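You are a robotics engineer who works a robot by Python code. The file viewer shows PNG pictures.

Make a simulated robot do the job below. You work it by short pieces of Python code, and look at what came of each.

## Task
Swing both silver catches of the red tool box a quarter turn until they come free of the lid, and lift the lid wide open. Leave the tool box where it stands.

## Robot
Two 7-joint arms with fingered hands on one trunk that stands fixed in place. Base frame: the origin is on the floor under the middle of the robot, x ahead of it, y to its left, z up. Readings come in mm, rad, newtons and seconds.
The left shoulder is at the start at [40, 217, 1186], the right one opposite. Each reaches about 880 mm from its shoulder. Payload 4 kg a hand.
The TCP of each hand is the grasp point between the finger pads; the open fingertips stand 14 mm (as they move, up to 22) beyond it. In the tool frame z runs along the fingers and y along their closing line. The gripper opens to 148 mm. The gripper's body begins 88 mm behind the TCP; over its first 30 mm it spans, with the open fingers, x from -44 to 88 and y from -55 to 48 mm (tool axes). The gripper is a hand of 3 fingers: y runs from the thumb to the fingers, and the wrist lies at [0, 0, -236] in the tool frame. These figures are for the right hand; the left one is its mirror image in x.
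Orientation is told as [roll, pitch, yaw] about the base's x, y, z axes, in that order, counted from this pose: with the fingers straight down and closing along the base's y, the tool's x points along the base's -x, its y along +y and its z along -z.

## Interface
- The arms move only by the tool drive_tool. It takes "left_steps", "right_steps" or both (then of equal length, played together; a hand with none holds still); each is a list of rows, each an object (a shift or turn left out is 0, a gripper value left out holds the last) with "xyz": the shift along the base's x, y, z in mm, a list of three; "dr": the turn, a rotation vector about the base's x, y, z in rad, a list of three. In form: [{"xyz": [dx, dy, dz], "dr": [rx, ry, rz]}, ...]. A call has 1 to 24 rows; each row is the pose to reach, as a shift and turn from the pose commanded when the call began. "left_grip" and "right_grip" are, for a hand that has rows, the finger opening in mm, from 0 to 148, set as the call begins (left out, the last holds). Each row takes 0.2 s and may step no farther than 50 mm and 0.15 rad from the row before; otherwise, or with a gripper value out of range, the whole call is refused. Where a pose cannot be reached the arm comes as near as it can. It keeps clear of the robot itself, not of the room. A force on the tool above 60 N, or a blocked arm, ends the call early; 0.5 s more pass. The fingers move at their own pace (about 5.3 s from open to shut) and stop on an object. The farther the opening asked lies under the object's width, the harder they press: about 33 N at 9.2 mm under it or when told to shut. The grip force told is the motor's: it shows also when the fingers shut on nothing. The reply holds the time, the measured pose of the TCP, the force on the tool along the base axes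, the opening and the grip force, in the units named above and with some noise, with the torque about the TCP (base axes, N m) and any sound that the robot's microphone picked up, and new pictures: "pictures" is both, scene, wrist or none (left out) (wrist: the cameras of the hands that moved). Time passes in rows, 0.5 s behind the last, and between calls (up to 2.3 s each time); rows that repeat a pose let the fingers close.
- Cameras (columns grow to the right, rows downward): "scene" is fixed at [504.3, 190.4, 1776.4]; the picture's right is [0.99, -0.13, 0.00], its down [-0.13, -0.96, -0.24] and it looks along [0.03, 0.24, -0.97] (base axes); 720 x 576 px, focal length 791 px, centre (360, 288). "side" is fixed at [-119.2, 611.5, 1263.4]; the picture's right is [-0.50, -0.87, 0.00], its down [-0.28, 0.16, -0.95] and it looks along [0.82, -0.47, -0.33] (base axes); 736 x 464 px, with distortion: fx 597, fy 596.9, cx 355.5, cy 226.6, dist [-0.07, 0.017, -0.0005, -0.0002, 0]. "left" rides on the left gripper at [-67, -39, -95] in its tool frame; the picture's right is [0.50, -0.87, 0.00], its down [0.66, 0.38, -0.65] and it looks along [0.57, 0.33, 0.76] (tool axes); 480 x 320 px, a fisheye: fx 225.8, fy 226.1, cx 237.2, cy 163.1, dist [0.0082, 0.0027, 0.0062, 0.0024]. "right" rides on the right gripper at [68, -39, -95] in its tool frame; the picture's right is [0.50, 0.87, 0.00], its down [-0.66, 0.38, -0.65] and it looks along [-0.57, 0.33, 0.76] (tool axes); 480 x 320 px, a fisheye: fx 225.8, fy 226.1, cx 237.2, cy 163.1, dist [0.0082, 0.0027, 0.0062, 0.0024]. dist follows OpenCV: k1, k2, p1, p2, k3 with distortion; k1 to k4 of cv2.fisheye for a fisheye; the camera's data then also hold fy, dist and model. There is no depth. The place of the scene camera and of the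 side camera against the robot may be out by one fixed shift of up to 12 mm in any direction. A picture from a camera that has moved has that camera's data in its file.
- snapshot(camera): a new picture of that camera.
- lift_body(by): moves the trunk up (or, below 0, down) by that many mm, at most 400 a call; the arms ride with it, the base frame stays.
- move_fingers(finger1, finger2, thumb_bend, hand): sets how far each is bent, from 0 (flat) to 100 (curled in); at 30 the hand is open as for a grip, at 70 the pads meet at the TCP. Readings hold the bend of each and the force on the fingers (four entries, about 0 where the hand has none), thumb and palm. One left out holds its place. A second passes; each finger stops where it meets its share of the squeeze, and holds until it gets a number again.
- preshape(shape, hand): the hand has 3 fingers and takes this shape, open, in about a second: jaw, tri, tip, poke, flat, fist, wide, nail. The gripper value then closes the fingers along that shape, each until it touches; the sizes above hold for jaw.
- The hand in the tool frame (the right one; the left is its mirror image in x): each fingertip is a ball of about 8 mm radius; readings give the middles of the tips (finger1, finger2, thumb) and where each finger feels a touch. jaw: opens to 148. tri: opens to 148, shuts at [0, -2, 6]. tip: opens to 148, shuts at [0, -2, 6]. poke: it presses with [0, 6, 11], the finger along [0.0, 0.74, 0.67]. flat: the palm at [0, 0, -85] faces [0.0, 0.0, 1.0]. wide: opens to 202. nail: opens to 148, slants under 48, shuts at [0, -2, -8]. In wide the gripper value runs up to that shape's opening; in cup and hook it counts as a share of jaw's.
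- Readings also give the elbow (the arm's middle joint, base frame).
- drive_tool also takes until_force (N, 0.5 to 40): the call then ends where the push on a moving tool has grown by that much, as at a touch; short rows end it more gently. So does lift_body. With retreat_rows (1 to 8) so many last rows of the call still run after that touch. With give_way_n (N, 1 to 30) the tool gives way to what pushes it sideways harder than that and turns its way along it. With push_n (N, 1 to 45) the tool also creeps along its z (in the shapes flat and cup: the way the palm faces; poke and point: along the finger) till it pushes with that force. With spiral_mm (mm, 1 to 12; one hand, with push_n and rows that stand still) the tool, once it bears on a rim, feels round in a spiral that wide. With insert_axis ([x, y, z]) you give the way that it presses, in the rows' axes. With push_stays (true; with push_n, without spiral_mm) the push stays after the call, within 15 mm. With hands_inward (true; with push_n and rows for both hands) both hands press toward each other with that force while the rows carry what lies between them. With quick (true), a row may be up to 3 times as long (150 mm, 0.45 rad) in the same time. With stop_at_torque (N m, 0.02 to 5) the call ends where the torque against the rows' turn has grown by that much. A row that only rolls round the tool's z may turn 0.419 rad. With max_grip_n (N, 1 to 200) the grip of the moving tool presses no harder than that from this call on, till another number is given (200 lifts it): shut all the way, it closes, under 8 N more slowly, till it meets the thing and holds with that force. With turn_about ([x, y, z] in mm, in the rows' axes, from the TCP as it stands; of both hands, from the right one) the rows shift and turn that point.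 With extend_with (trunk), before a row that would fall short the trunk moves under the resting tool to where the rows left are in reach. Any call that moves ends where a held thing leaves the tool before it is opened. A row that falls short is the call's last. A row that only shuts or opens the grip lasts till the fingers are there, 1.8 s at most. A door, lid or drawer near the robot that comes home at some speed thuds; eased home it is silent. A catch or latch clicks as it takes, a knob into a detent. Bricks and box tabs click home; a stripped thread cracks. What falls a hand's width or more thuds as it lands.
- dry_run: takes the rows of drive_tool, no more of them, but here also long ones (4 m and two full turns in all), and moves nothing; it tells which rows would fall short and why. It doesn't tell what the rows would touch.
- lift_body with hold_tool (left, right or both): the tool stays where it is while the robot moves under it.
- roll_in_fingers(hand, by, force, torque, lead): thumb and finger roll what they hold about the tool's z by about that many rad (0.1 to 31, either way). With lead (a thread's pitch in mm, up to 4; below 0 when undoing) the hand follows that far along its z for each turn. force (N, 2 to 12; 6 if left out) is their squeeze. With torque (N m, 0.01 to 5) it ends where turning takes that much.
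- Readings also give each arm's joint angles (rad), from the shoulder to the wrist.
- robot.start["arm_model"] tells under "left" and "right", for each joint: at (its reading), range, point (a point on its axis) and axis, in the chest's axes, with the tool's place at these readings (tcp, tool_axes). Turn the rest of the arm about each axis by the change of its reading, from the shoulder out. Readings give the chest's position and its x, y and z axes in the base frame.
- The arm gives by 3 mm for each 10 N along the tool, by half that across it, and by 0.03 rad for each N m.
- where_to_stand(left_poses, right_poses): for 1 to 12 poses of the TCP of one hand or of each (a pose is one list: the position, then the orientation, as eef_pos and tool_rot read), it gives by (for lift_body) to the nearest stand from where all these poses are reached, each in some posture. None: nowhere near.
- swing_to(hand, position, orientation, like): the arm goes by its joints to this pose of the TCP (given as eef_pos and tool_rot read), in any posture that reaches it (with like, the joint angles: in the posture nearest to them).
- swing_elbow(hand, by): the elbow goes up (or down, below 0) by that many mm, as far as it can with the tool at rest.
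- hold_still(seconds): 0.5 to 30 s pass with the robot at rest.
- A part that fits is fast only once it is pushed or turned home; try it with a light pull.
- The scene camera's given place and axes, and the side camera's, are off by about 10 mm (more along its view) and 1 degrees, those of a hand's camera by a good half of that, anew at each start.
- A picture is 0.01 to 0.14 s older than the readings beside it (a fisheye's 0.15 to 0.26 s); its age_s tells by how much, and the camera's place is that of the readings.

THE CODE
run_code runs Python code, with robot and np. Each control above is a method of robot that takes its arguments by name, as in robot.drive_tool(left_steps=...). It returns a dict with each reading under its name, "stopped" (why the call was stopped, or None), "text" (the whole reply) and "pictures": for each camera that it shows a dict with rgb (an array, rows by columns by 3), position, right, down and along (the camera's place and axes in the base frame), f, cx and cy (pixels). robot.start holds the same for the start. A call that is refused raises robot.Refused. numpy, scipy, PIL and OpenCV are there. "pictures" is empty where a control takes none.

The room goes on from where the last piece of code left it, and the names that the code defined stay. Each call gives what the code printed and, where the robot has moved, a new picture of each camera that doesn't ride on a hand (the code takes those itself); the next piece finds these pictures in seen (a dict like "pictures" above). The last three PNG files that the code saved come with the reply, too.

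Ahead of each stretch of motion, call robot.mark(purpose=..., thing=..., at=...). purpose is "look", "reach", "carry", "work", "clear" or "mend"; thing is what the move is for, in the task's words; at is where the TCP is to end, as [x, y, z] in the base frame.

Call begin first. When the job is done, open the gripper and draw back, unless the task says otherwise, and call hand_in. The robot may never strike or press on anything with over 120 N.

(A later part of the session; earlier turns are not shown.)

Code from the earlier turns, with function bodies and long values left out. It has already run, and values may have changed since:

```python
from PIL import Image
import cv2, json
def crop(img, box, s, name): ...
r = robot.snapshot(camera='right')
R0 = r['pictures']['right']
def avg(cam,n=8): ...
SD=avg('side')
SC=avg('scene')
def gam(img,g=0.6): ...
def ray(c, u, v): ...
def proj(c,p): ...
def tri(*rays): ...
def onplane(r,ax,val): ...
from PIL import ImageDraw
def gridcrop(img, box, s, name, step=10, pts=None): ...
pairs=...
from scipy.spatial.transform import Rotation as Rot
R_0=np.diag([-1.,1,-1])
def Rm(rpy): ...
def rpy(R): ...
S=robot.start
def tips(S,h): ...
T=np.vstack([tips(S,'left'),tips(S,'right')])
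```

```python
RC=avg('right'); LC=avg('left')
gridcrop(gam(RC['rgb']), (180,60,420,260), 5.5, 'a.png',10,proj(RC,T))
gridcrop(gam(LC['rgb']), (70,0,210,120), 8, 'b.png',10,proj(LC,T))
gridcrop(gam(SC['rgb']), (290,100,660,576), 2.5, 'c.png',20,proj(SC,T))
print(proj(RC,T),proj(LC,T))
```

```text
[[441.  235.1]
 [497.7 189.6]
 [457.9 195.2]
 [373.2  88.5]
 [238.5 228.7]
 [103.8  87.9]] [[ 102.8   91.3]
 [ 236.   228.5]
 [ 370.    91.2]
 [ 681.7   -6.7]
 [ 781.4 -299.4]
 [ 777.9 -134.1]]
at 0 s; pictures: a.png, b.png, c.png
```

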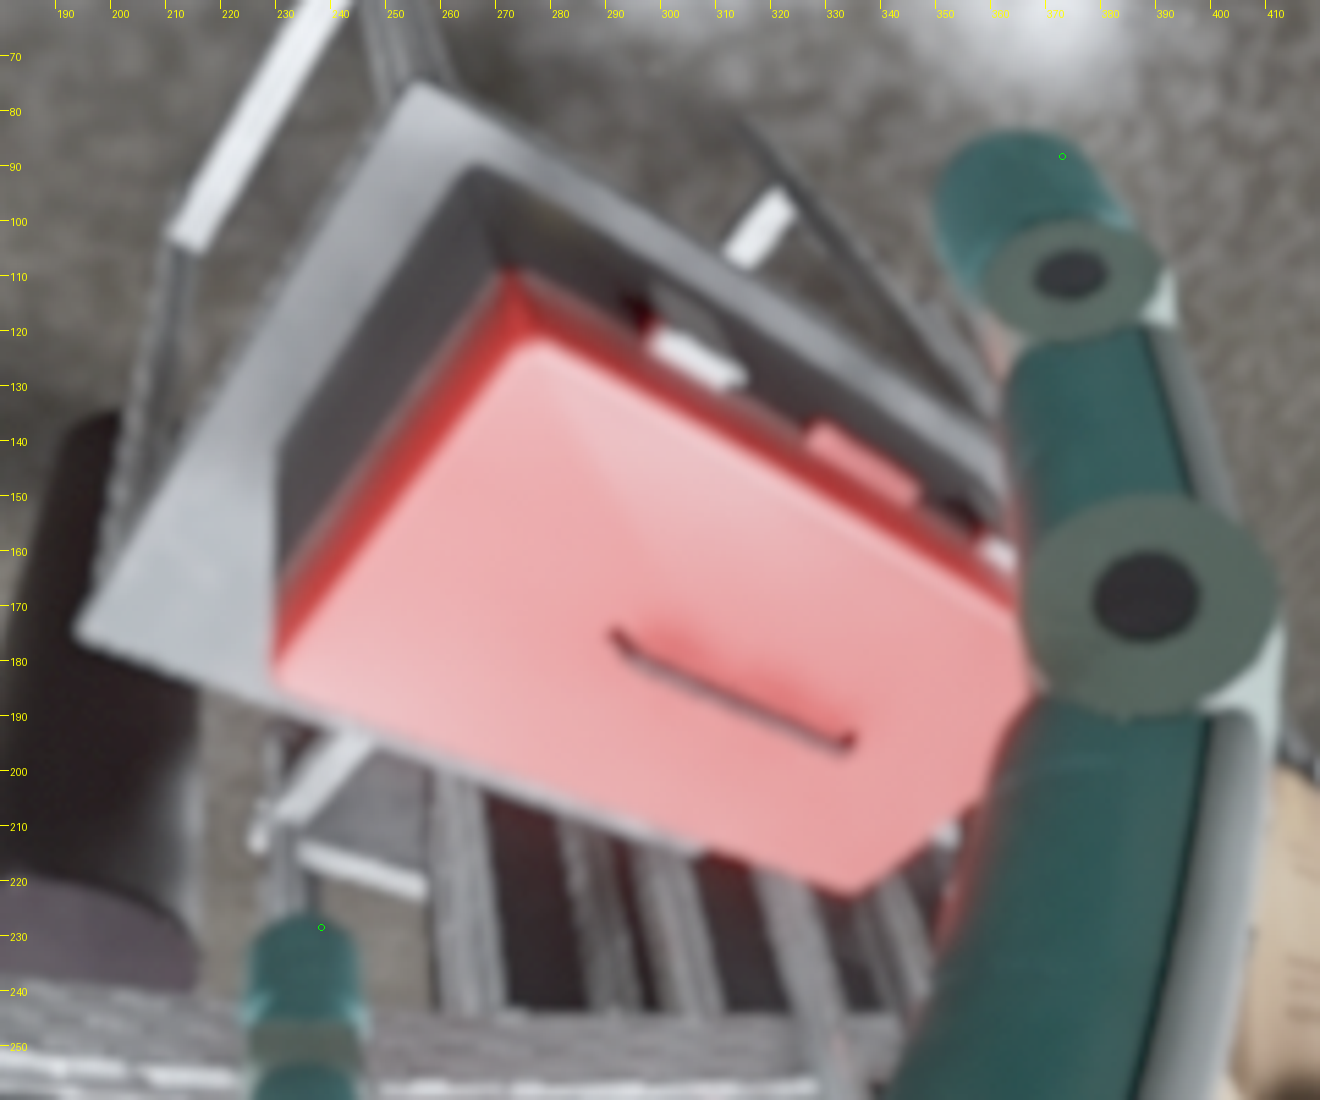

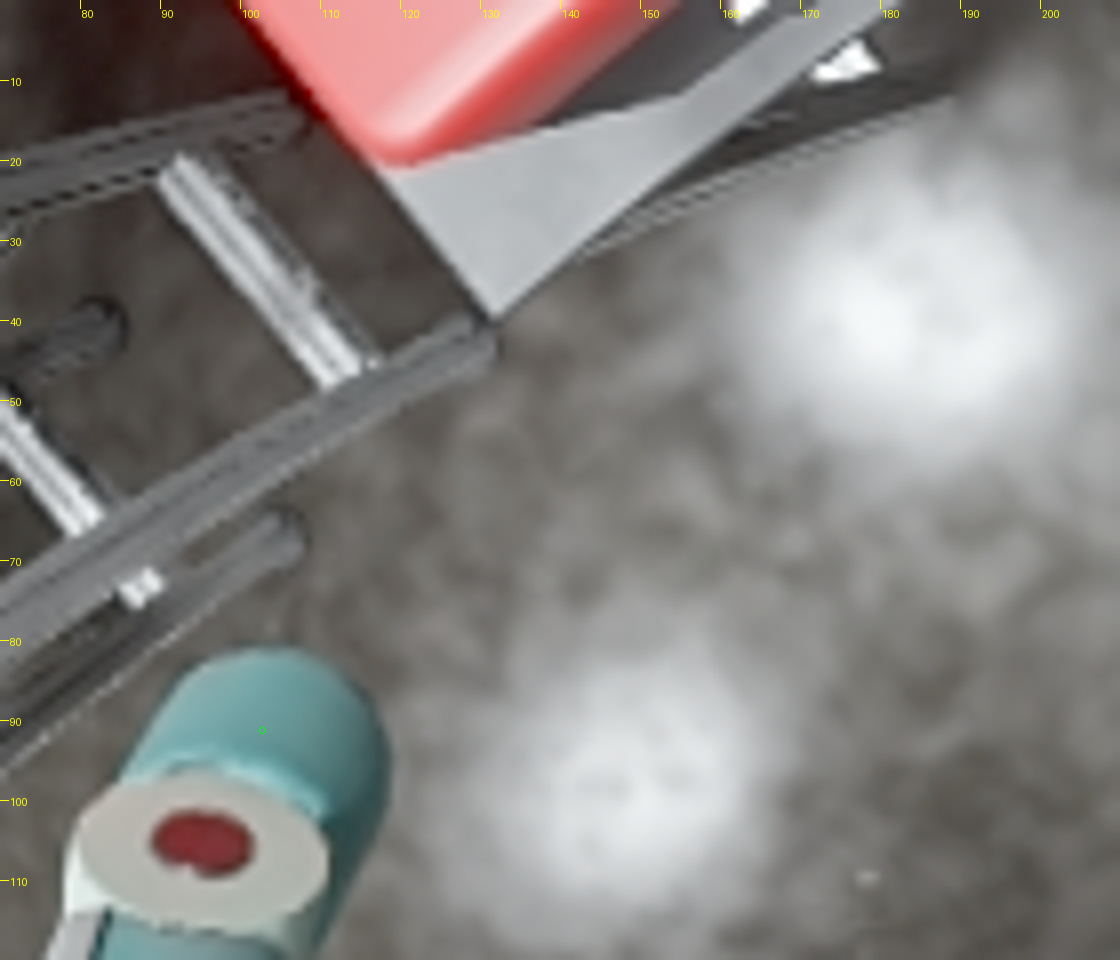

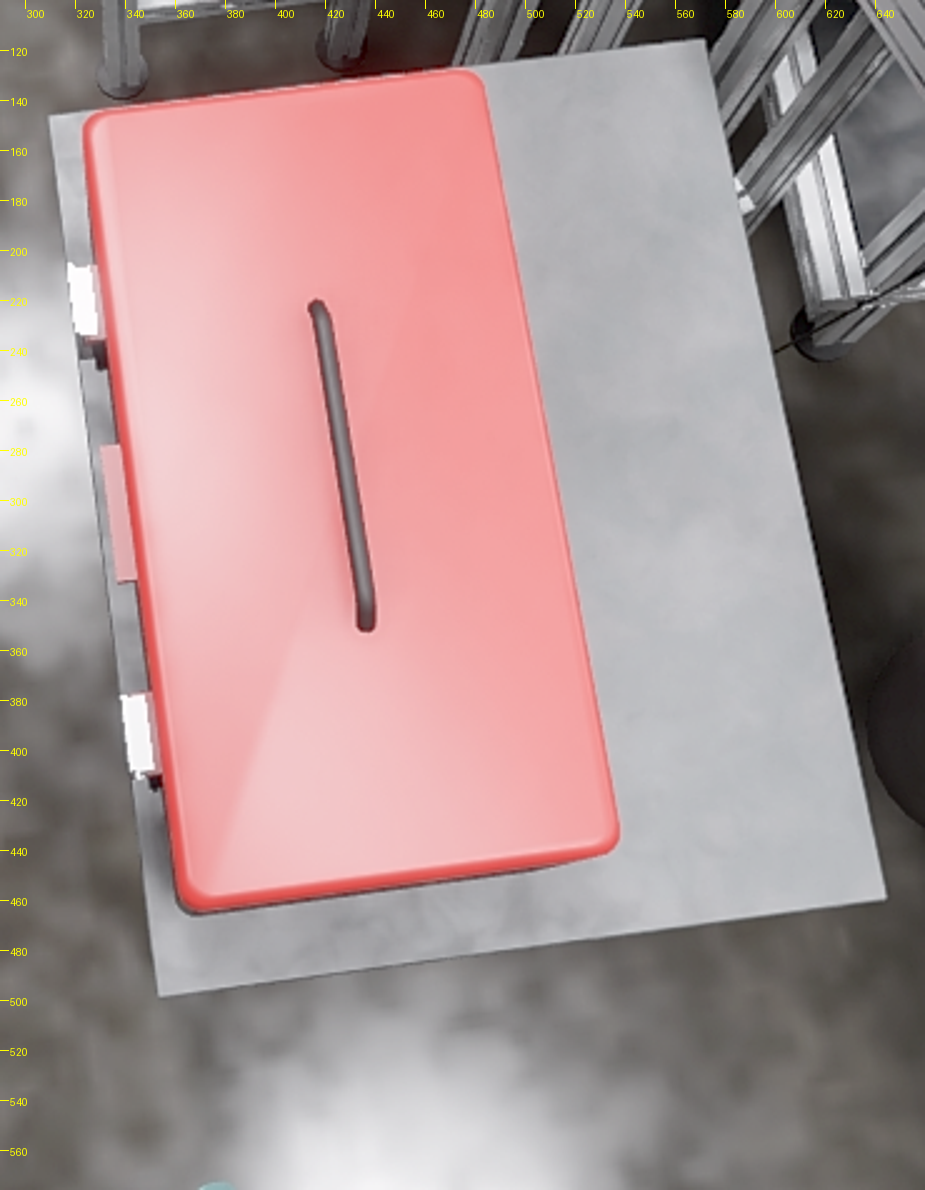

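```python
from scipy.optimize import least_squares
def adj(c,p):
    # p: shift (cam frame) and rot (cam frame)
    M=np.stack([c['right'],c['down'],c['along']],1)
    d=dict(c); d['position']=np.array(c['position'])+M@p[:3]
    M2=M@Rot.from_rotvec(p[3:6]).as_matrix()
    d['right'],d['down'],d['along']=M2.T
    return d
CI={'scene':0,'side':1,'left':2,'right':3}
known=[('side',SD,T[0],(145.8,199.7),.8),('side',SD,T[1],(182.2,248.2),.9),('side',SD,T[2],(296.5,200.8),.8),
('side',SD,T[3],(530.7,133.8),.8),('side',SD,T[4],(453.2,117),.8),('side',SD,T[5],(559,118),.8),
('scene',SC,T[0],(241.5,121),1.2),('scene',SC,T[2],(174,257.5),1.2),('scene',SC,T[4],(378,583),2.5),
('right',RC,T[3],(364,97.5),2),('right',RC,T[4],(235.5,235.5),2),('right',RC,T[5],(99,104),2),
('right',RC,T[0],(440,237),2),('right',RC,T[2],(455,196),2),
('left',LC,T[0],(104,95),2),('left',LC,T[1],(235,229),2),('left',LC,T[2],(361,90),2),
]
obs={
'cLl':[('scene',SC,(317,205),.7),('side',SD,(154.2,413.2),.7)],
'cLr':[('scene',SC,(320,233),.7),('side',SD,(185.2,404.8),.7)],
'cRl':[('scene',SC,(338,378),.7),('side',SD,(323.8,366),.7),('right',RC,(315.5,128),1.5)],
'cRr':[('scene',SC,(342,408.8),.7),('side',SD,(347.8,358.5),.7),('right',RC,(301,119.5),1.5)],
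'lipl':[('scene',SC,(330,278.5),.7),('side',SD,(231.5,396.5),.8),('right',RC,(347.3,148.5),1.2)],
'lipr':[('scene',SC,(337,332.5),.7),('side',SD,(282,382.5),.8),('right',RC,(330,136.3),1.2)],
'hl':[('scene',SC,(416.5,223),1),('side',SD,(171.3,334.5),1),('right',RC,(334.3,194),1)],
'hr':[('scene',SC,(436.5,350),1),('side',SD,(278.5,309),1),('right',RC,(292,175.3),1)],
'tFR':[('scene',SC,(353.5,498.7),.7),('side',SD,(409,423),.7),('right',RC,(255.3,74.5),1.2)],
'tBL':[('scene',SC,(571.5,115.5),.7),('side',SD,(29.5,381),.7)],
'tBR':[('scene',SC,(644.7,459.3),.7),('right',RC,(192.7,175.7),1)],
'tFL':[('scene',SC,(309.3,146.3),.7),('left',LC,(132,40),.8)],
}
names=list(obs)
def solve():
    X0=np.concatenate([np.zeros(24)]+[tri(*[ray(c,*uv) for _,c,uv,s in obs[n]])[0] for n in names])
    def res(X):
        r=[]
        pts={n:X[24+3*i:27+3*i] for i,n in enumerate(names)}
        for cn,c,p,uv,s in known: r+=list((proj(adj(c,X[6*CI[cn]:]),p)-uv)/s)
        for n in names:
            for cn,c,uv,s in obs[n]: r+=list((proj(adj(c,X[6*CI[cn]:]),pts[n])-uv)/s)
        for i in range(4):
            sp=np.array([9,9,14]) if i<2 else np.array([4,4,6]); sr=0.012 if i<2 else 0.008
            r+=list(X[6*i:6*i+3]/sp)+list(X[6*i+3:6*i+6]/sr)
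        for grp in (['tFR','tBL','tBR','tFL'],['cLl','cLr','cRl','cRr'],['hl','hr'],['lipl','lipr']):
            z=np.array([pts[g][2] for g in grp]); r+=list((z-z.mean())/0.3)
        a=pts['tFL']-pts['tFR'];b=pts['tBR']-pts['tFR']
        r+=[a@b/500/0.4]+list((pts['tFR']+a+b-pts['tBL'])/0.4)
        return np.array(r)
    s=least_squares(res,X0,x_scale='jac')
    cov=np.linalg.inv(s.jac.T@s.jac); sd=np.sqrt(np.diag(cov))
    X=s.x
    for cn,i in CI.items(): print(cn,X[6*i:6*i+3],np.degrees(X[6*i+3:6*i+6]))
    for i,n in enumerate(names): print(n,X[24+3*i:27+3*i],sd[24+3*i:27+3*i])
    print(s.cost, s.fun[:2*len(known)])
    return X
X=solve()
def cal(cn,c): return adj(c,X[6*CI[cn]:])
```

```text
scene [  2.8   5.7 -12. ] [ 0.1  0.8 -0.1]
side [-0.6 -2.   1.6] [-0.1 -0.4 -0.5]
left [ 1.2  0.9 -4.1] [0.4 0.3 0.7]
right [ 3.5 -5.8 -2.6] [0.1 0.1 0.9]
cLl [511.  530.6 824.8] [1.6 1.1 1.6]
cLr [510.3 493.3 824.7] [1.6 1.1 1.6]
cRl [509.4 306.5 824.7] [1.6 1.  1.6]
cRr [509.8 268.9 824.7] [1.6 1.1 1.6]
lipl [515.5 434.5 813.8] [1.6 1.1 1.8]
lipr [515.2 364.8 813.7] [1.6 1.  1.8]
hl [629.2 479.3 859.3] [1.9 1.4 1.9]
hr [629.6 320.5 859.3] [1.9 1.2 1.9]
tFR [510.4 160.2 676.4] [2.2 1.7 3.1]
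tBL [916.1 678.7 676.4] [3.7 2.5 3.1]
tBR [915.1 159.3 676.4] [4.  1.8 3.1]
tFL [511.5 679.7 676.4] [2.1 2.1 3.1]
19.832787899428517 [ 0.3  0.5  0.5 -0.4 -1.3 -0.  -0.3 -0.1  1.1 -0.6 -0.8  0.5 -0.8  0.6
  0.5 -1.   0.1  1.3  0.5  0.1 -0.3 -0.4 -0.3 -0.6 -0.4 -1.1  0.  -0.2
 -0.5 -0.  -0.4 -0.7  0.4  0.7]
at 0 s; pictures: none, as the robot has not moved
```

```python
sd=cal('side',SD); sc=cal('scene',SC); rc=cal('right',RC)
for k,(a,b) in pairs.items():
    print(k, tri(ray(sc,*a),ray(sd,*b))[0])
def b2(x,y): return (140+x/12,390+y/12)
def c2(x,y): return (300+x/12,345+y/12)
print('L plate bottom', onplane(ray(sd,*b2(238,703)),0,511), onplane(ray(sd,*b2(592,597)),0,510.3))
print('R plate bottom', onplane(ray(sd,*c2(292,637)),0,509.4), onplane(ray(sd,*c2(575,545)),0,509.8))
for x in (513,516,519,522,525):
    print(x,'pins L',onplane(ray(sd,*b2(143,635)),0,x),onplane(ray(sd,*b2(626,490)),0,x),'R',onplane(ray(sd,*c2(198,577)),0,x),onplane(ray(sd,*c2(588,462)),0,x))
for x in (528,530):
  print('seam',[onplane(ray(sd,*p),0,x) for p in (b2(0,438),b2(140,402),b2(600,268),b2(830,200),c2(20,408),c2(820,178))])
print('hook', onplane(ray(sc,326.3,207),2,817),onplane(ray(sc,329,233),2,817),onplane(ray(sc,348,378),2,817),onplane(ray(sc,351.7,407),2,817))
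print('lid front', [onplane(ray(sc,*p),2,815) for p in ((329,206),(332.5,235),(351,377),(355,409))])
print('hook R corner', onplane(ray(sd,*c2(232,252)),1,306.5), 'lug', onplane(ray(sd,*c2(205,275)),1,308.5),onplane(ray(sd,*c2(255,325)),1,308.5),onplane(ray(sd,*c2(255,388)),1,308.5))
print('lid back', [onplane(ray(sc,*p),2,850) for p in ((484,135),(538,430))])
print('lip', [onplane(ray(sd,*p),1,434.5) for p in ((228.3,393),(231.5,396.5),(232,402.8),(229,399.5))])
print('box bottom', onplane(ray(sd,378,423),2,676.4))
gridcrop(gam(SD['rgb'],0.4), (135,390,215,464), 12, 'b.png')
gridcrop(gam(SD['rgb'],0.4), (300,345,370,415), 12, 'c.png')
gridcrop(gam(SD['rgb'],0.6), (215,360,300,420), 12, 'a.png')
```

```text
cL top left [510.9 530.6 825.1]
cL top right [510.3 493.3 824.8]
cR top left [509.5 306.5 824.3]
cR top right [509.7 269.2 824.8]
lip left [515.4 434.4 814.5]
lip right [515.6 365.  812.4]
handle left [629.5 479.3 858.8]
handle right [629.7 320.4 859.4]
table FR [510.3 160.8 676.6]
table BL [914.1 678.2 676.9]
lid FL [531.1 595.1 853.7]
lid FR [527.3 206.1 858.3]
lid BR [728.4 202.2 853.5]
lid BL [730.9 595.1 855.3]
L plate bottom [511.  529.7 772.7] [510.3 493.5 772.9]
R plate bottom [509.4 306.3 772.9] [509.8 269.1 772.9]
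513 pins L [513.  537.7 782.7] [513.  488.3 782.7] R [513.  316.4 782.2] [513.  265.6 781.3]
516 pins L [516.  537.3 780.4] [516.  487.7 780.4] R [516.  315.  779.9] [516. 264. 779.]
519 pins L [519.  537.  778.1] [519.  487.1 778.1] R [519.  313.6 777.6] [519.  262.3 776.7]
522 pins L [522.  536.6 775.8] [522.  486.5 775.8] R [522.  312.2 775.3] [522.  260.7 774.4]
525 pins L [525.  536.3 773.5] [525.  485.9 773.5] R [525.  310.8 773. ] [525.  259.1 772.1]
seam [array([528. , 546.9, 799.9]), array([528. , 532.9, 799.4]), array([528. , 485.4, 799.6]), array([528. , 460.7, 799.8]), array([528. , 331.3, 800.8]), array([528. , 225.6, 799.8])]
seam [array([530. , 546.7, 798.5]), array([530. , 532.7, 798. ]), array([530. , 485. , 798.2]), array([530. , 460.2, 798.4]), array([530. , 330.4, 799.4]), array([530. , 224.4, 798.4])]
hook [522.6 529.5 817. ] [521.7 494.1 817. ] [521.8 306.  817. ] [521.7 270.4 817. ]
lid front [array([526.2, 531.1, 815. ]), array([525.8, 491.5, 815. ]), array([525.6, 307. , 815. ]), array([525.4, 267.6, 815. ])]
hook R corner [523.2 306.5 816.7] lug [526.3 308.5 812.5] [513.3 308.5 813.2] [513.6 308.5 804.7]
lid back [array([734.6, 588.8, 850. ]), array([734. , 212.1, 850. ])]
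lip [array([527.8, 434.5, 812.1]), array([514.2, 434.5, 815.2]), array([514.3, 434.5, 805.6]), array([527.1, 434.5, 802.6])]
box bottom [534.  202.7 676.4]
at 0 s; pictures: b.png, c.png, a.png
```

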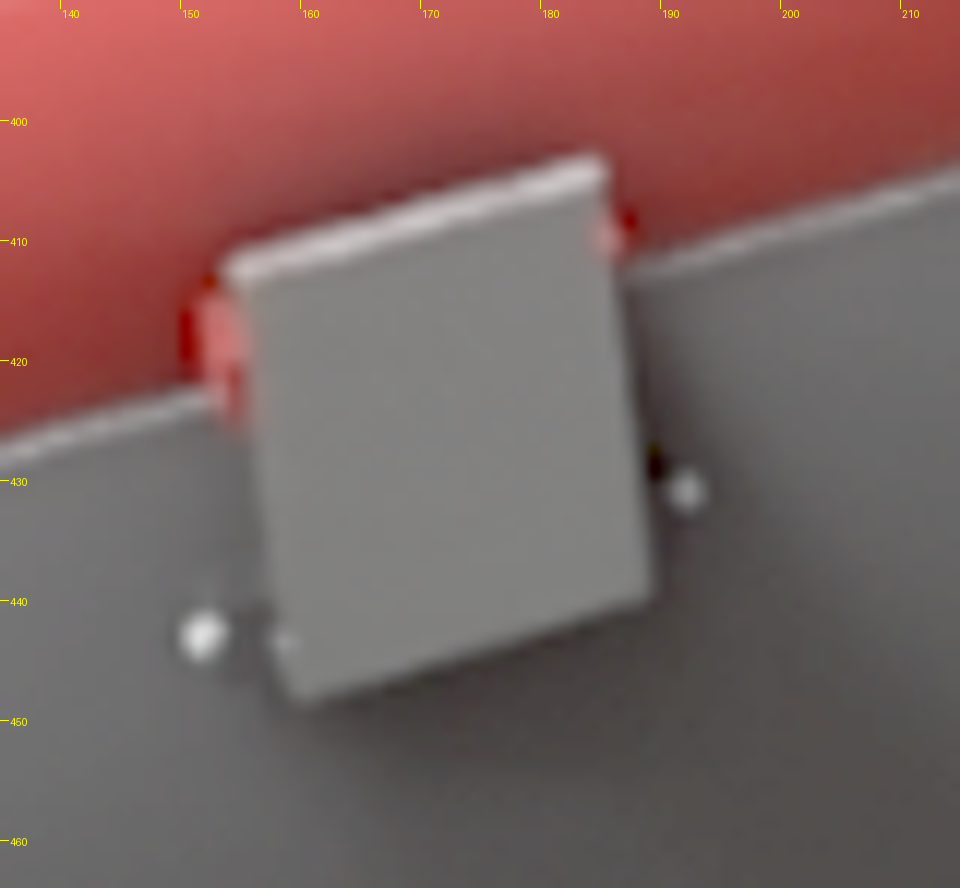

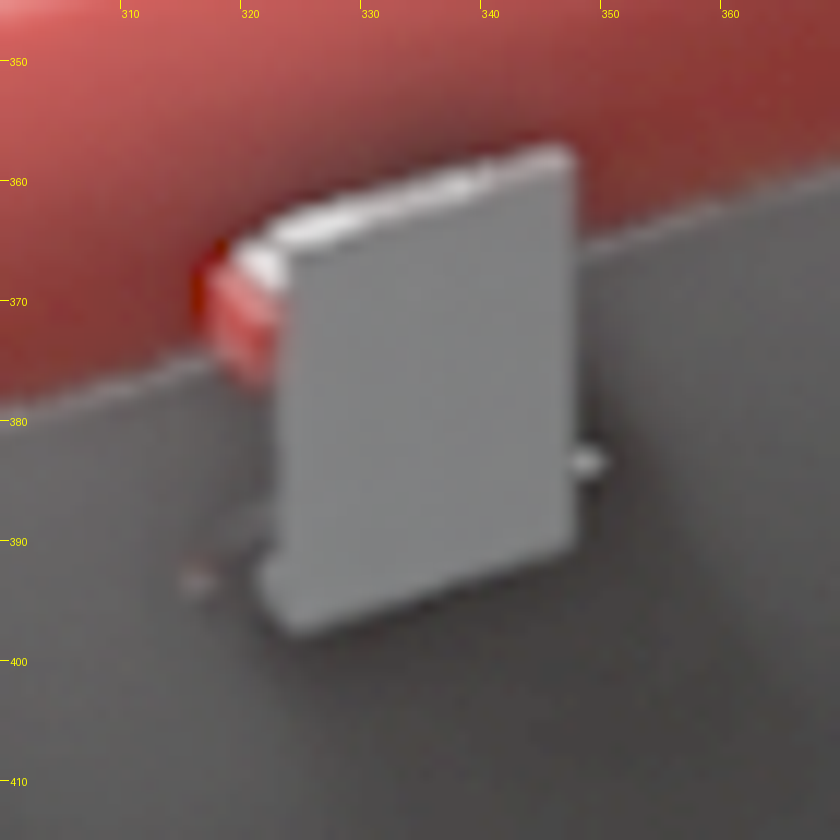

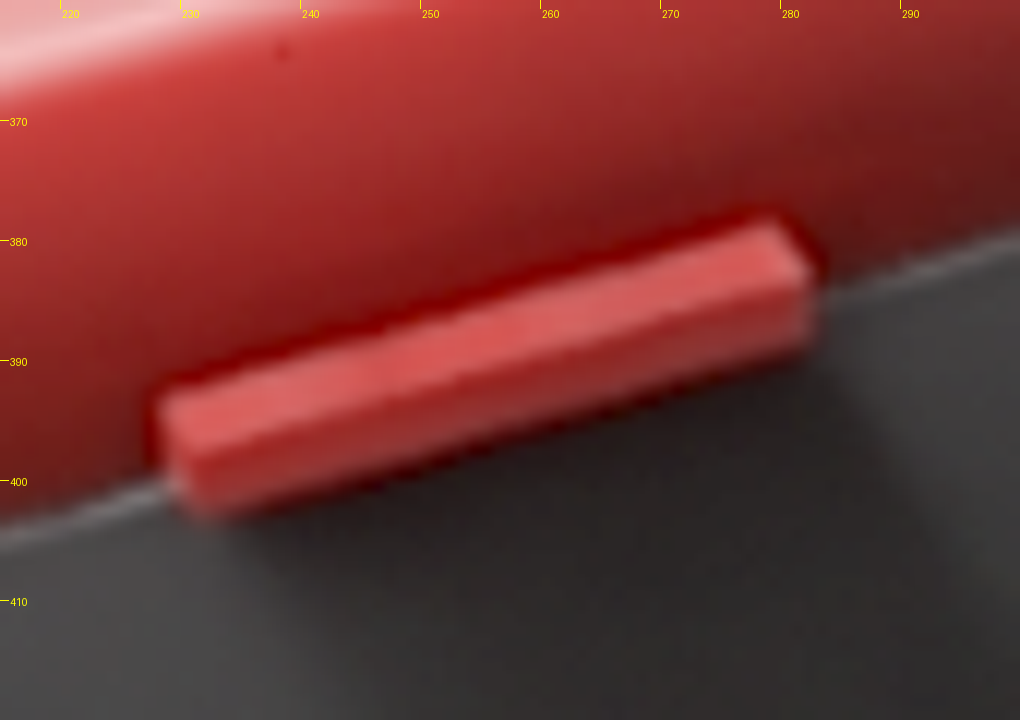

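```python
print('knuckle', onplane(ray(sd,321.5,393),1,306.3), onplane(ray(sd,158.6,443.3),1,530))
def Rp(deg, yaw=0):
    t=np.radians(deg)
    z=np.array([np.cos(t),0,-np.sin(t)]); y=np.array([-np.sin(t),0,-np.cos(t)]); x=np.cross(y,z)
    return Rot.from_euler('z',yaw,degrees=True).as_matrix()@np.stack([x,y,z],1)
cur={'p':np.array(S['left_eef_pos']),'R':Rm(S['left_tool_rot'])}
def rows_of(poses):
    return [{'xyz':[float(a) for a in (p-cur['p'])],'dr':[float(a) for a in Rot.from_matrix(R@cur['R'].T).as_rotvec()]} for p,R in poses]
test=[(np.array([500,512,865.]),Rp(22)),(np.array([514,512,828.]),Rp(22)),(np.array([465,512,785.]),Rp(22)),(np.array([465,450,850.]),Rp(22)),
(np.array([514,288,828.]),Rp(22)),(np.array([465,288,785.]),Rp(22)),(np.array([460,330,830.]),Rp(10)),(np.array([512,400,808.]),Rp(0))]
H=np.array([735,400,800.])
for ph in (20,40,60,80,100,110,120):
    a=np.radians(ph); test.append((H+np.array([-218*np.cos(a)+8*np.sin(a),0,218*np.sin(a)+8*np.cos(a)]),Rp(min(ph*.5,48))))
print(robot.dry_run(left_steps=rows_of(test))['text'])
for t in test: print(t[0])
```

```text
knuckle [518.2 306.3 775.8] [513.4 530.  779. ]
left hand would fall short: row 15 (row 15: joint 7 at its end (1 is at the shoulder); short by 37.0 mm and 0.0 rad; no clear posture reaches the last pose from here; with extend_with the robot looks for a place from which the rows are in reach)
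left fingertips at the last pose, as now bent (base frame): [[823.0, 470.0, 955.0], [823.0, 328.0, 954.0], [915.0, 399.0, 1037.0]]
[500. 512. 865.]
[514. 512. 828.]
[465. 512. 785.]
[465. 450. 850.]
[514. 288. 828.]
[465. 288. 785.]
[460. 330. 830.]
[512. 400. 808.]
[532.9 400.  882.1]
[573.1 400.  946.3]
[632.9 400.  992.8]
[ 705.   400.  1016.1]
[ 780.7  400.  1013.3]
[ 817.1  400.  1002.1]
[850.9 400.  984.8]
at 0 s; pictures: scene, side
```

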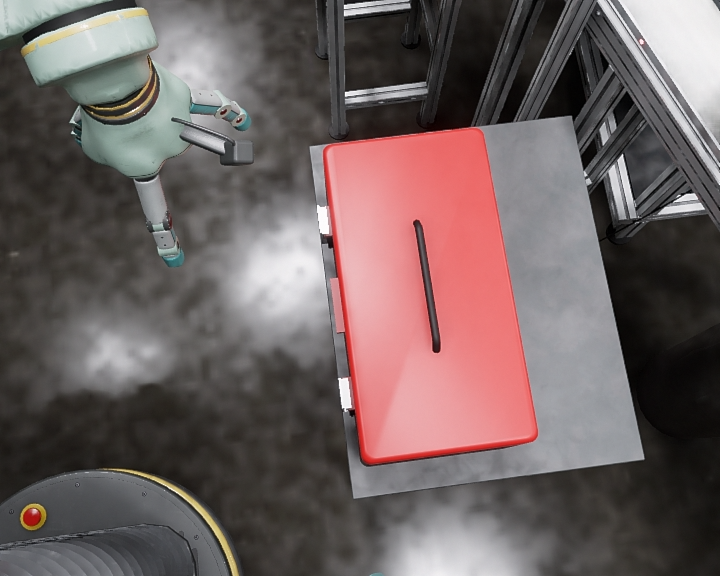

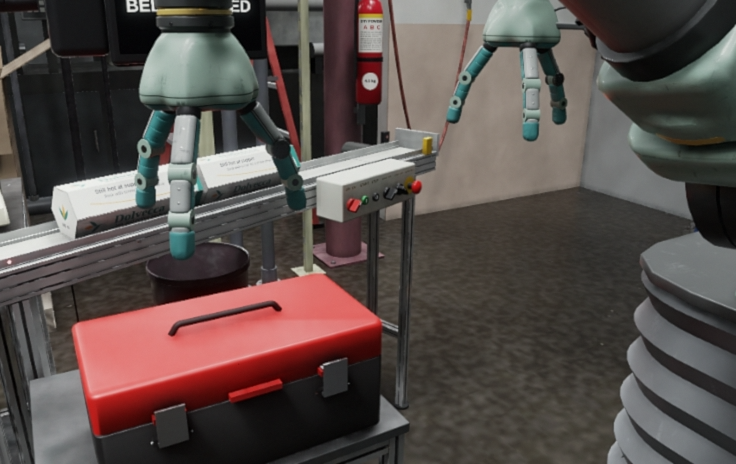

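```python
robot.mark(purpose='reach', thing='left silver catch of the red tool box', at=[514,512,835])
S=robot.preshape(shape='poke', hand='left')
print(S['text'])
a=avg('side',3); b=avg('left',3); c=avg('scene',3)
gridcrop(gam(a['rgb']), (100,40,330,280), 4, 'a.png',10,proj(cal('side',a),tips(S,'left')))
gridcrop(gam(b['rgb']), (0,0,480,320), 2, 'b.png',20,proj(cal('left',b),tips(S,'left')))
```

```text
clock: 1.6
left_eef_pos: [377.9, 479.8, 1110.1]
left_tool_rot: [-0.002, 0.001, 0.0]
left_ft_force: [-0.1, 0.2, -1.0]
left_torque: [-0.01, 0.03, 0.02]
left_gripper_width: 0.0
left_finger_force: 0.1
left_shape: poke
left_bend: [78.0, 78.0, 93.0]
left_finger forces: [0.0, 0.1, 0.0, 0.1, 0.1, 0.1]
left_fingertips: [[-14.9, 8.4, -31.4], [15.1, 8.1, -30.5], [-0.4, 4.4, 4.6]]
left_joint angles: [-0.14, 2.203, 0.047, 1.794, -1.449, 1.597, -1.833]
left_elbow: [100.3, 507.4, 1396.0]
right_eef_pos: [448.2, 62.2, 1149.2]
right_tool_rot: [-0.001, 0.003, 0.0]
right_ft_force: [-0.6, 0.1, 0.2]
right_torque: [0.02, -0.01, 0.02]
right_gripper_width: 147.9
right_finger_force: 0.0
right_shape: jaw
right_bend: [30.0, 30.0, 30.0]
right_finger forces: [0.1, 0.0, 0.0, 0.1, 0.0, 0.1]
right_fingertips: [[70.6, 40.8, 6.3], [-70.7, 40.9, 5.7], [-0.5, -82.0, 6.6]]
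right_joint angles: [1.953, 0.049, -1.449, 1.422, -1.977, 2.189, 2.232]
right_elbow: [375.7, -207.0, 1326.5]
trunk travel left (down, up): [-357.0, 149.0]
chest position: [5.1, 3.9, 1185.9]
chest axes: [[1.0, 0.0, -0.0038], [0.0, 1.0, -0.0022], [0.0038, 0.0022, 1.0]]
at 2 s; pictures: scene, side, a.png, b.png
```

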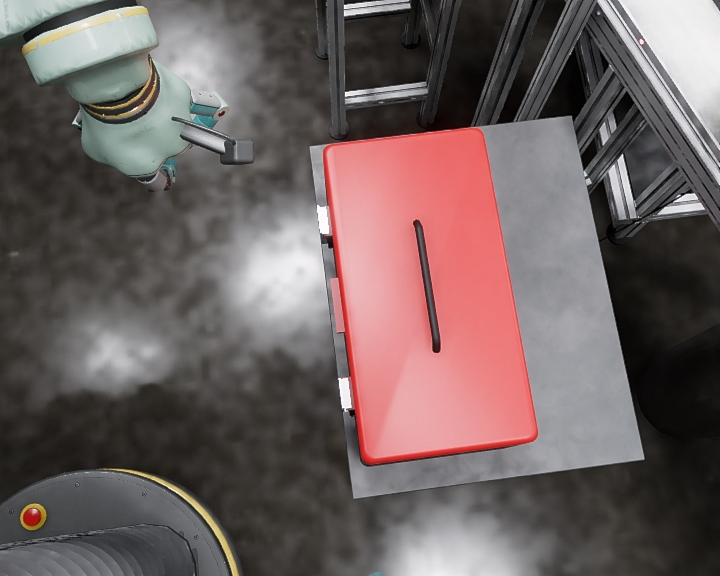

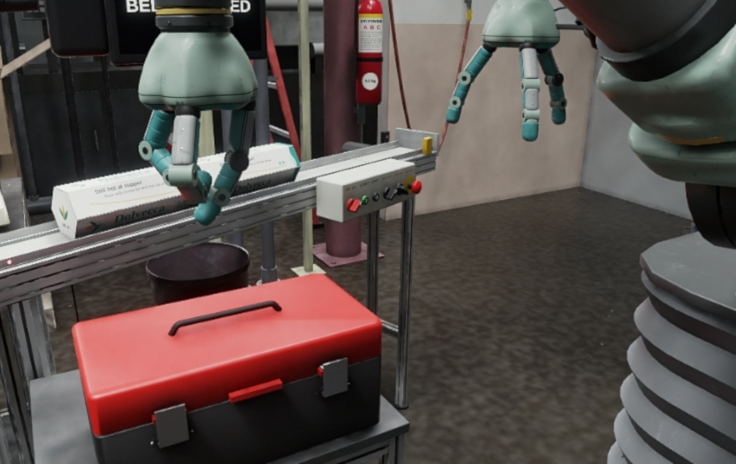

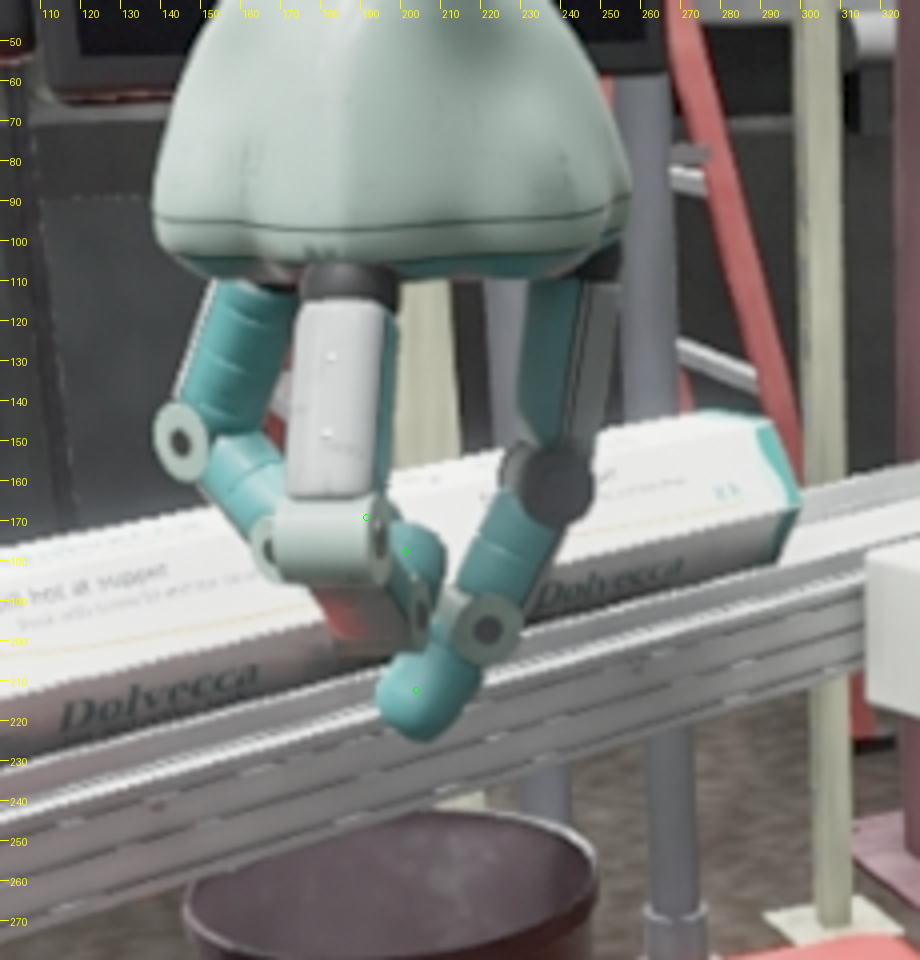

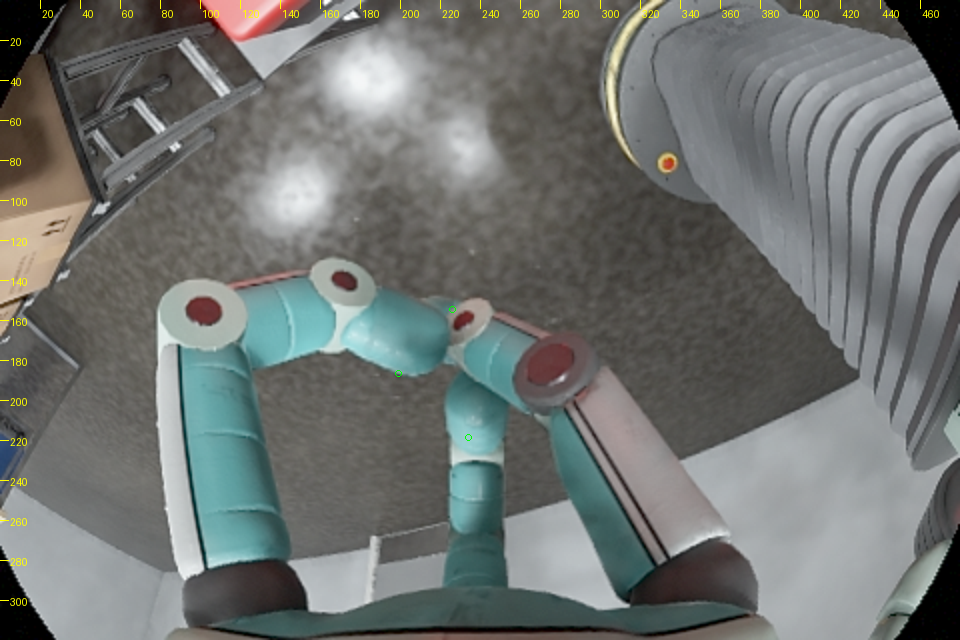

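```python
p0=np.array(S['left_eef_pos']); R0_=Rm(S['left_tool_rot'])
def tl(p): return (p-p0)@R0_
for nm,uv in (('PIP',(239.5,161.5)),('DIP',(222,197)),('DIP jaw',(295.2,182))):
    print(nm,[tl(onplane(ray(sd,*uv),0,377.9-w)) for w in (8,10)])
for nm,uv in (('bottom',(205.5,225.5)),('left',(194,213)),('right',(220.5,210))):
    print(nm,tl(onplane(ray(sd,*uv),0,377.9)))
gridcrop(gam(a['rgb']), (180,140,260,235), 10, 'a.png',10,proj(cal('side',a),tips(S,'left')))
AM=robot.start['arm_model']['left']
def fk(q):
    pts=np.array(AM['point'],float); ax=np.array(AM['axis'],float); tcp=np.array(AM['tcp'],float); Rt=np.array(AM['tool_axes']).T
    for i in range(7):
        Rr=Rot.from_rotvec(ax[i]/np.linalg.norm(ax[i])*(q[i]-AM['at'][i])).as_matrix(); o=pts[i].copy()
        pts[i+1:]=(pts[i+1:]-o)@Rr.T+o; ax[i+1:]=ax[i+1:]@Rr.T; tcp=Rr@(tcp-o)+o; Rt=Rr@Rt
    C=np.array(S['chest axes']).T; c=np.array(S['chest position'])
    return C@tcp+c, C@Rt, pts@C.T+c, ax@C.T
def track(q,poses):
    q=np.array(q,float)
    for p,R in poses:
        for it in range(300):
            t,Rt,pts,ax=fk(q)
            e=np.r_[(p-t)/300,Rot.from_matrix(R@Rt.T).as_rotvec()]
            if np.linalg.norm(e)<1e-4: break
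            J=np.vstack([np.cross(ax,t-pts).T/300,ax.T])
            e=e*min(1,0.03/np.linalg.norm(e))
            q+=J.T@np.linalg.solve(J@J.T+1e-4*np.eye(6),e)
        print(p,np.round(q,2).tolist(),pts[3])
    return q
track(S['left_joint angles'],test)
```

```text
PIP [array([  8. , -27.7, -39. ]), array([ 10. , -27.1, -39.5])]
DIP [array([  8. , -10.2,  -9.7]), array([ 10. ,  -9.6, -10.3])]
DIP jaw [array([  8. , -79.2, -14.2]), array([ 10. , -78.4, -14.8])]
bottom [-0.   4.2 16.5]
left [-0.  13.3  3.5]
right [ -0.  -10.3   4.4]
[500. 512. 865.] [1.47, 1.45, -2.31, 1.83, -4.23, 0.68, 2.31] [ 104.9  577.7 1159.5]
[514. 512. 828.] [1.36, 1.33, -2.32, 1.7, -4.34, 0.79, 2.44] [ 143.2  567.1 1143.8]
[465. 512. 785.] [1.2, 1.31, -2.36, 1.69, -4.51, 0.99, 2.47] [ 139.7  565.4 1125.8]
[465. 450. 850.] [1.36, 1.41, -2.33, 2.03, -4.22, 0.97, 2.06] [ 114.2  575.1 1150.1]
[514. 288. 828.] [1.25, 0.94, -2.24, 2.11, -4.08, 1.54, 1.69] [ 257.6  498.8 1095.6]
[465. 288. 785.] [1.09, 0.93, -2.27, 2.09, -4.28, 1.67, 1.69] [ 243.2  495.8 1060. ]
[460. 330. 830.] [1.06, 1.05, -2.26, 2.08, -4.57, 1.72, 1.74] [ 206.2  523.7 1071. ]
[512. 400. 808.] [1.02, 1.0, -2.27, 1.66, -4.71, 1.68, 2.11] [ 215.6  512.4 1056.4]
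[532.9 400.  882.1] [1.36, 1.18, -2.33, 1.97, -4.33, 1.3, 2.02] [ 191.7  547.6 1133.6]
[573.1 400.  946.3] [1.73, 1.23, -2.37, 2.04, -3.74, 0.94, 1.82] [ 184.8  554.8 1188.7]
[632.9 400.  992.8] [2.05, 1.05, -2.51, 1.87, -3.1, 0.68, 1.63] [ 225.9  526.7 1254.7]
[ 705.   400.  1016.1] [2.17, 0.66, -2.83, 1.49, -2.37, 0.22, 1.56] [ 299.5  434.5 1329.4]
[ 780.7  400.  1013.3] [1.94, 0.18, -3.51, 0.86, -2.04, -0.59, 2.37] [ 384.1  295.5 1288.4]
[ 817.1  400.  1002.1] [1.67, 0.23, -3.62, 0.29, -2.1, -0.86, 2.83] [ 394.   314.8 1195.2]
[850.9 400.  984.8] [1.52, 0.24, -3.95, 0.02, -1.89, -0.96, 3.05] [ 381.4  341.8 1133.4]
at 2 s; pictures: a.png
```

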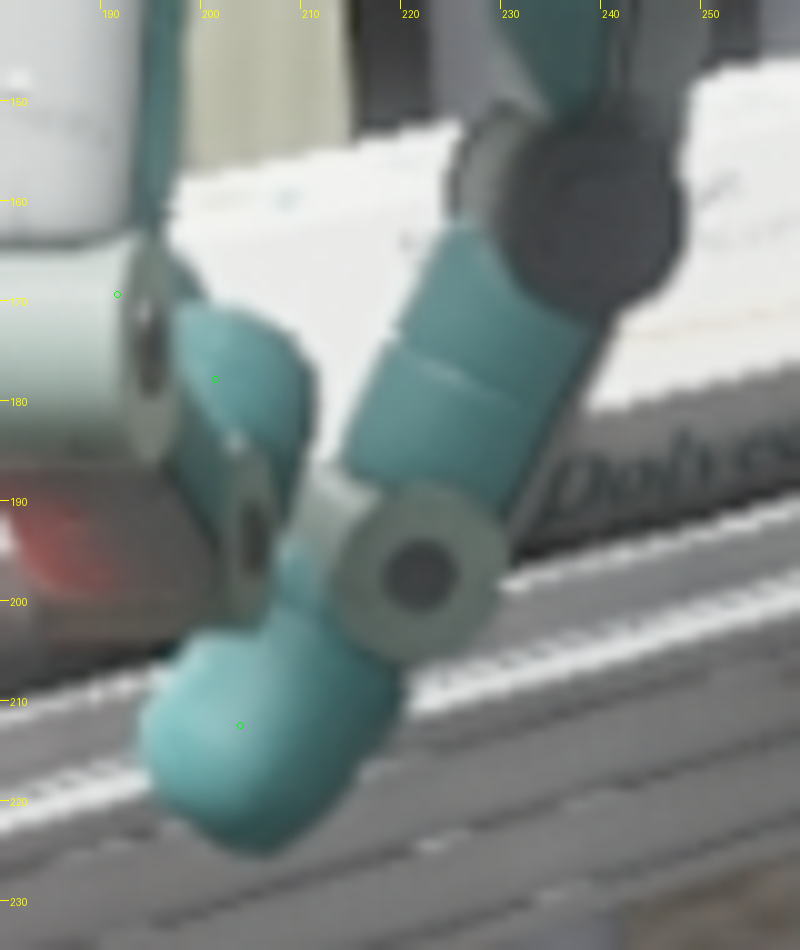

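```python
lim=np.array(AM['range'])
def ik(q0,p,R,ez=None):
    def r(q):
        t,Rt,pts,ax=fk(q)
        return np.r_[(p-t)/300,Rot.from_matrix(R@Rt.T).as_rotvec(),0.003*(q-q0),0 if ez is None else (pts[3][2]-ez)/3000]
    s=least_squares(r,np.clip(q0,lim[:,0]+.03,lim[:,1]-.03),bounds=(lim[:,0]+.02,lim[:,1]-.02))
    return s.x,np.linalg.norm(s.fun[:6])
def interp(a,b,ts):
    rv=Rot.from_matrix(b[1]@a[1].T).as_rotvec()
    return [(a[0]+(b[0]-a[0])*t,Rot.from_rotvec(rv*t).as_matrix()@a[1]) for t in ts]
for yaw in (0,15,-15):
    print('yaw',yaw)
    q=np.array(S['left_joint angles'])
    for p,R in interp((cur['p'],cur['R']),(test[0][0],Rp(25,yaw)),np.linspace(.1,1,10)):
        q,e=ik(q,p,R); print(p,np.round(q,2).tolist(),round(e,3),fk(q)[2][3])
d=robot.dry_run(left_steps=rows_of(test[:2])); print(d)
```

```text
yaw 0
[ 390.   482.7 1085.2] [-0.13, 2.09, 0.04, 1.79, -1.46, 1.49, -1.67] 0.0 [  94.1  535.3 1362. ]
[ 402.2  485.9 1060.8] [-0.07, 1.97, -0.0, 1.81, -1.49, 1.39, -1.5] 0.0 [  81.1  554.9 1324.9]
[ 414.5  489.2 1036.3] [0.03, 1.85, -0.1, 1.83, -1.53, 1.28, -1.33] 0.0 [  67.1  569.7 1285.8]
[ 426.7  492.4 1011.8] [0.18, 1.8, -0.32, 1.86, -1.5, 1.07, -1.15] 0.0 [  55.1  575.6 1264.9]
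[438.9 495.7 987.4] [0.27, 1.79, -0.52, 1.88, -1.44, 0.8, -0.98] 0.0 [  48.5  577.6 1256.6]
[451.1 499.  962.9] [0.28, 1.77, -0.66, 1.9, -1.43, 0.52, -0.76] 0.0 [  47.8  579.4 1246.7]
[463.3 502.2 938.4] [0.26, 1.73, -0.75, 1.91, -1.6, 0.27, -0.39] 0.0 [  51.7  581.6 1230.1]
[475.6 505.5 913.9] [0.66, 1.64, -1.19, 1.9, -2.44, 0.18, 0.53] 0.0 [  50.4  584.2 1192.4]
[487.8 508.7 889.5] [2.03, 1.64, -2.55, 1.88, -2.84, 0.21, 0.97] 0.064 [  43.8  583.4 1160.5]
[500. 512. 865.] [2.04, 1.66, -2.55, 1.86, -2.84, 0.22, 1.1] 0.207 [  39.6  583.3 1158.2]
yaw 15
[ 390.   482.7 1085.2] [-0.12, 2.08, 0.03, 1.81, -1.47, 1.48, -1.62] 0.0 [  91.1  536.  1361.5]
[ 402.2  485.9 1060.8] [-0.04, 1.96, -0.03, 1.85, -1.53, 1.37, -1.4] 0.0 [  75.5  556.  1323.8]
[ 414.5  489.2 1036.3] [0.1, 1.86, -0.17, 1.9, -1.59, 1.23, -1.17] 0.0 [  59.9  569.6 1287.7]
[ 426.7  492.4 1011.8] [0.24, 1.83, -0.39, 1.94, -1.61, 0.99, -0.92] 0.0 [  47.9  574.2 1272.3]
[438.9 495.7 987.4] [0.31, 1.81, -0.58, 1.99, -1.69, 0.72, -0.6] 0.0 [  42.5  576.4 1262.7]
[451.1 499.  962.9] [0.39, 1.77, -0.75, 2.02, -1.99, 0.53, -0.14] 0.0 [  41.4  580.1 1242.2]
[463.3 502.2 938.4] [0.55, 1.7, -0.99, 2.04, -2.51, 0.47, 0.48] 0.0 [  44.   583.4 1213. ]
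[475.6 505.5 913.9] [2.13, 1.67, -2.55, 2.04, -2.84, 0.58, 0.74] 0.017 [  36.2  582.9 1154.5]
[487.8 508.7 889.5] [2.12, 1.68, -2.55, 1.99, -2.84, 0.53, 0.92] 0.16 [  35.3  582.9 1154.2]
[500. 512. 865.] [2.11, 1.66, -2.55, 1.94, -2.84, 0.53, 1.1] 0.302 [  41.6  583.3 1158.2]
yaw -15
[ 390.   482.7 1085.2] [-0.15, 2.09, 0.05, 1.78, -1.44, 1.51, -1.71] 0.0 [  97.3  534.3 1362.7]
[ 402.2  485.9 1060.8] [-0.12, 1.98, 0.02, 1.77, -1.45, 1.42, -1.59] 0.0 [  87.5  553.3 1326.8]
[ 414.5  489.2 1036.3] [-0.06, 1.86, -0.03, 1.77, -1.47, 1.33, -1.47] 0.0 [  76.3  568.5 1287.2]
[ 426.7  492.4 1011.8] [0.07, 1.77, -0.18, 1.77, -1.46, 1.2, -1.36] 0.0 [  65.3  577.3 1254. ]
[438.9 495.7 987.4] [0.18, 1.74, -0.39, 1.77, -1.33, 0.97, -1.27] 0.0 [  58.4  579.6 1242.7]
[451.1 499.  962.9] [0.24, 1.72, -0.56, 1.77, -1.18, 0.73, -1.23] 0.0 [  55.9  581.3 1231.6]
[463.3 502.2 938.4] [0.27, 1.69, -0.7, 1.75, -0.98, 0.5, -1.24] 0.0 [  56.6  582.9 1214.8]
[475.6 505.5 913.9] [0.33, 1.63, -0.85, 1.73, -0.65, 0.31, -1.41] 0.0 [  59.7  583.8 1192.5]
[487.8 508.7 889.5] [0.22, 1.56, -0.82, 1.7, 0.16, 0.19, -2.1] 0.0 [  66.1  583.  1166.9]
[500. 512. 865.] [-0.21, 1.38, -0.31, 1.65, 0.26, 0.14, -2.21] 0.0 [  52.1  574.8 1104.4]
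{'stopped': None, 'text': 'every row is in reach\nleft fingertips at the last pose, as now bent (base frame): [[480.0, 526.0, 833.0], [481.0, 496.0, 834.0], [515.0, 511.0, 823.0]]', 'every row is in reach': '', 'left fingertips at the last pose, as now bent (base frame)': [[480.0, 526.0, 833.0], [481.0, 496.0, 834.0], [515.0, 511.0, 823.0]], 'pictures': {}}
at 2 s; pictures: scene, side
```

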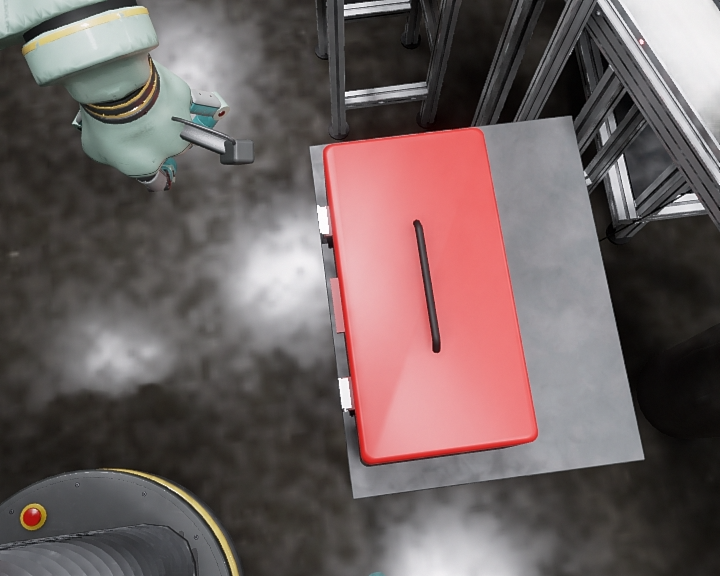

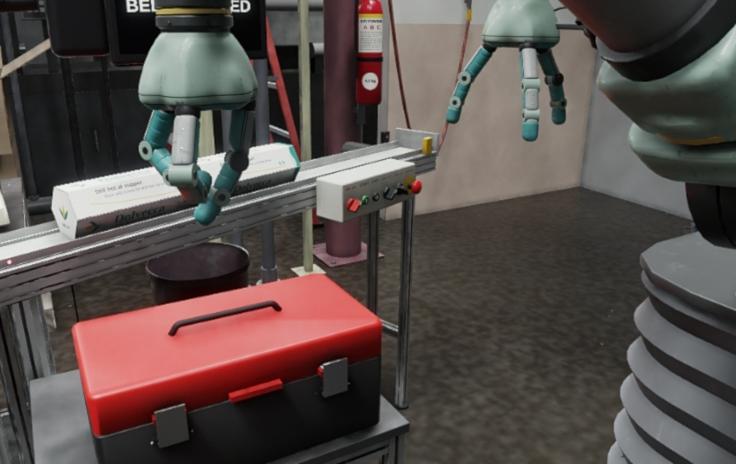

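```python
TIP=np.array([0,4.4,4.8])
def tcp_for(tip,R): return np.array(tip,float)-R@TIP
def ease(n,k=3):
    v=np.minimum(1,np.minimum(np.arange(1,n+1),np.arange(n,0,-1))/k); return np.cumsum(v)/v.sum()
def show(S):
    print('stopped:',S['stopped'])
    for k in ('clock','left_eef_pos','left_tool_rot','left_ft_force','left_torque','left_gripper_width','left_finger forces','left_joint angles','left_elbow','chest position'): print(' ',k,S.get(k))
    print('  tips',tips(S,'left').round(1).tolist())
    for l in S['text'].split('\n'):
        if not l.startswith(('left_eef','left_tool','left_ft','left_torque','left_grip','left_finger','left_shape','left_bend','left_joint','left_elbow','right_','clock','chest','trunk')): print('  >',l)
def go(poses,**kw):
    global S
    S=robot.drive_tool(left_steps=rows_of(poses),**kw)
    if S['stopped']:
        cur['p']=np.array(S['left_eef_pos']); cur['R']=Rm(S['left_tool_rot'])
    else:
        cur['p'],cur['R']=np.array(poses[-1][0]),poses[-1][1]
    show(S); return S
RK=Rp(22)
goal=(tcp_for([512,512,846],RK),RK)
path=interp((cur['p'],cur['R']),goal,ease(16))
d=robot.dry_run(left_steps=rows_of(path)); print(d['text'])
if d['text'].startswith('every'):
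    robot.mark(purpose='reach', thing='left silver catch of the red tool box', at=goal[0].tolist())
    go(path)
    a=avg('side',4); b=avg('left',4); c=avg('scene',4)
    gridcrop(gam(a['rgb']), (60,300,330,464), 4, 'a.png',10,proj(cal('side',a),tips(S,'left')))
    gridcrop(gam(b['rgb']), (0,0,480,320), 2.5, 'b.png',20,proj(cal('left',b),np.vstack([tips(S,'left'),[511,530.6,824.8],[510.3,493.3,824.7],[511,530,773],[510.3,493.3,773]])))
    gridcrop(gam(c['rgb'],.8), (270,180,360,260), 10, 'c.png',10,proj(cal('scene',c),tips(S,'left')))
```

```text
every row is in reach
left fingertips at the last pose, as now bent (base frame): [[476.0, 526.0, 857.0], [476.0, 496.0, 858.0], [511.0, 511.0, 847.0]]
stopped: None
  clock 6.3
  left_eef_pos [510.3, 511.4, 850.1]
  left_tool_rot [-1.182, -0.001, 1.572]
  left_ft_force [0.2, 0.7, -0.3]
  left_torque [-0.02, -0.04, -0.04]
  left_gripper_width 0.0
  left_finger forces [0.1, 0.1, 0.1, 0.0, 0.0, 0.0]
  left_joint angles [-0.241, 1.234, -0.237, 1.791, -0.278, -0.333, -1.47]
  left_elbow [39.1, 557.7, 1054.3]
  chest position [4.7, 4.2, 1186.3]
  tips [[476.6, 527.8, 853.9], [476.2, 494.1, 853.0], [515.7, 511.7, 848.3]]
  > left joints allow a turn about the tool's z of: [2.269, -6.283]
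at 6 s; pictures: scene, side, a.png, b.png, c.png
```

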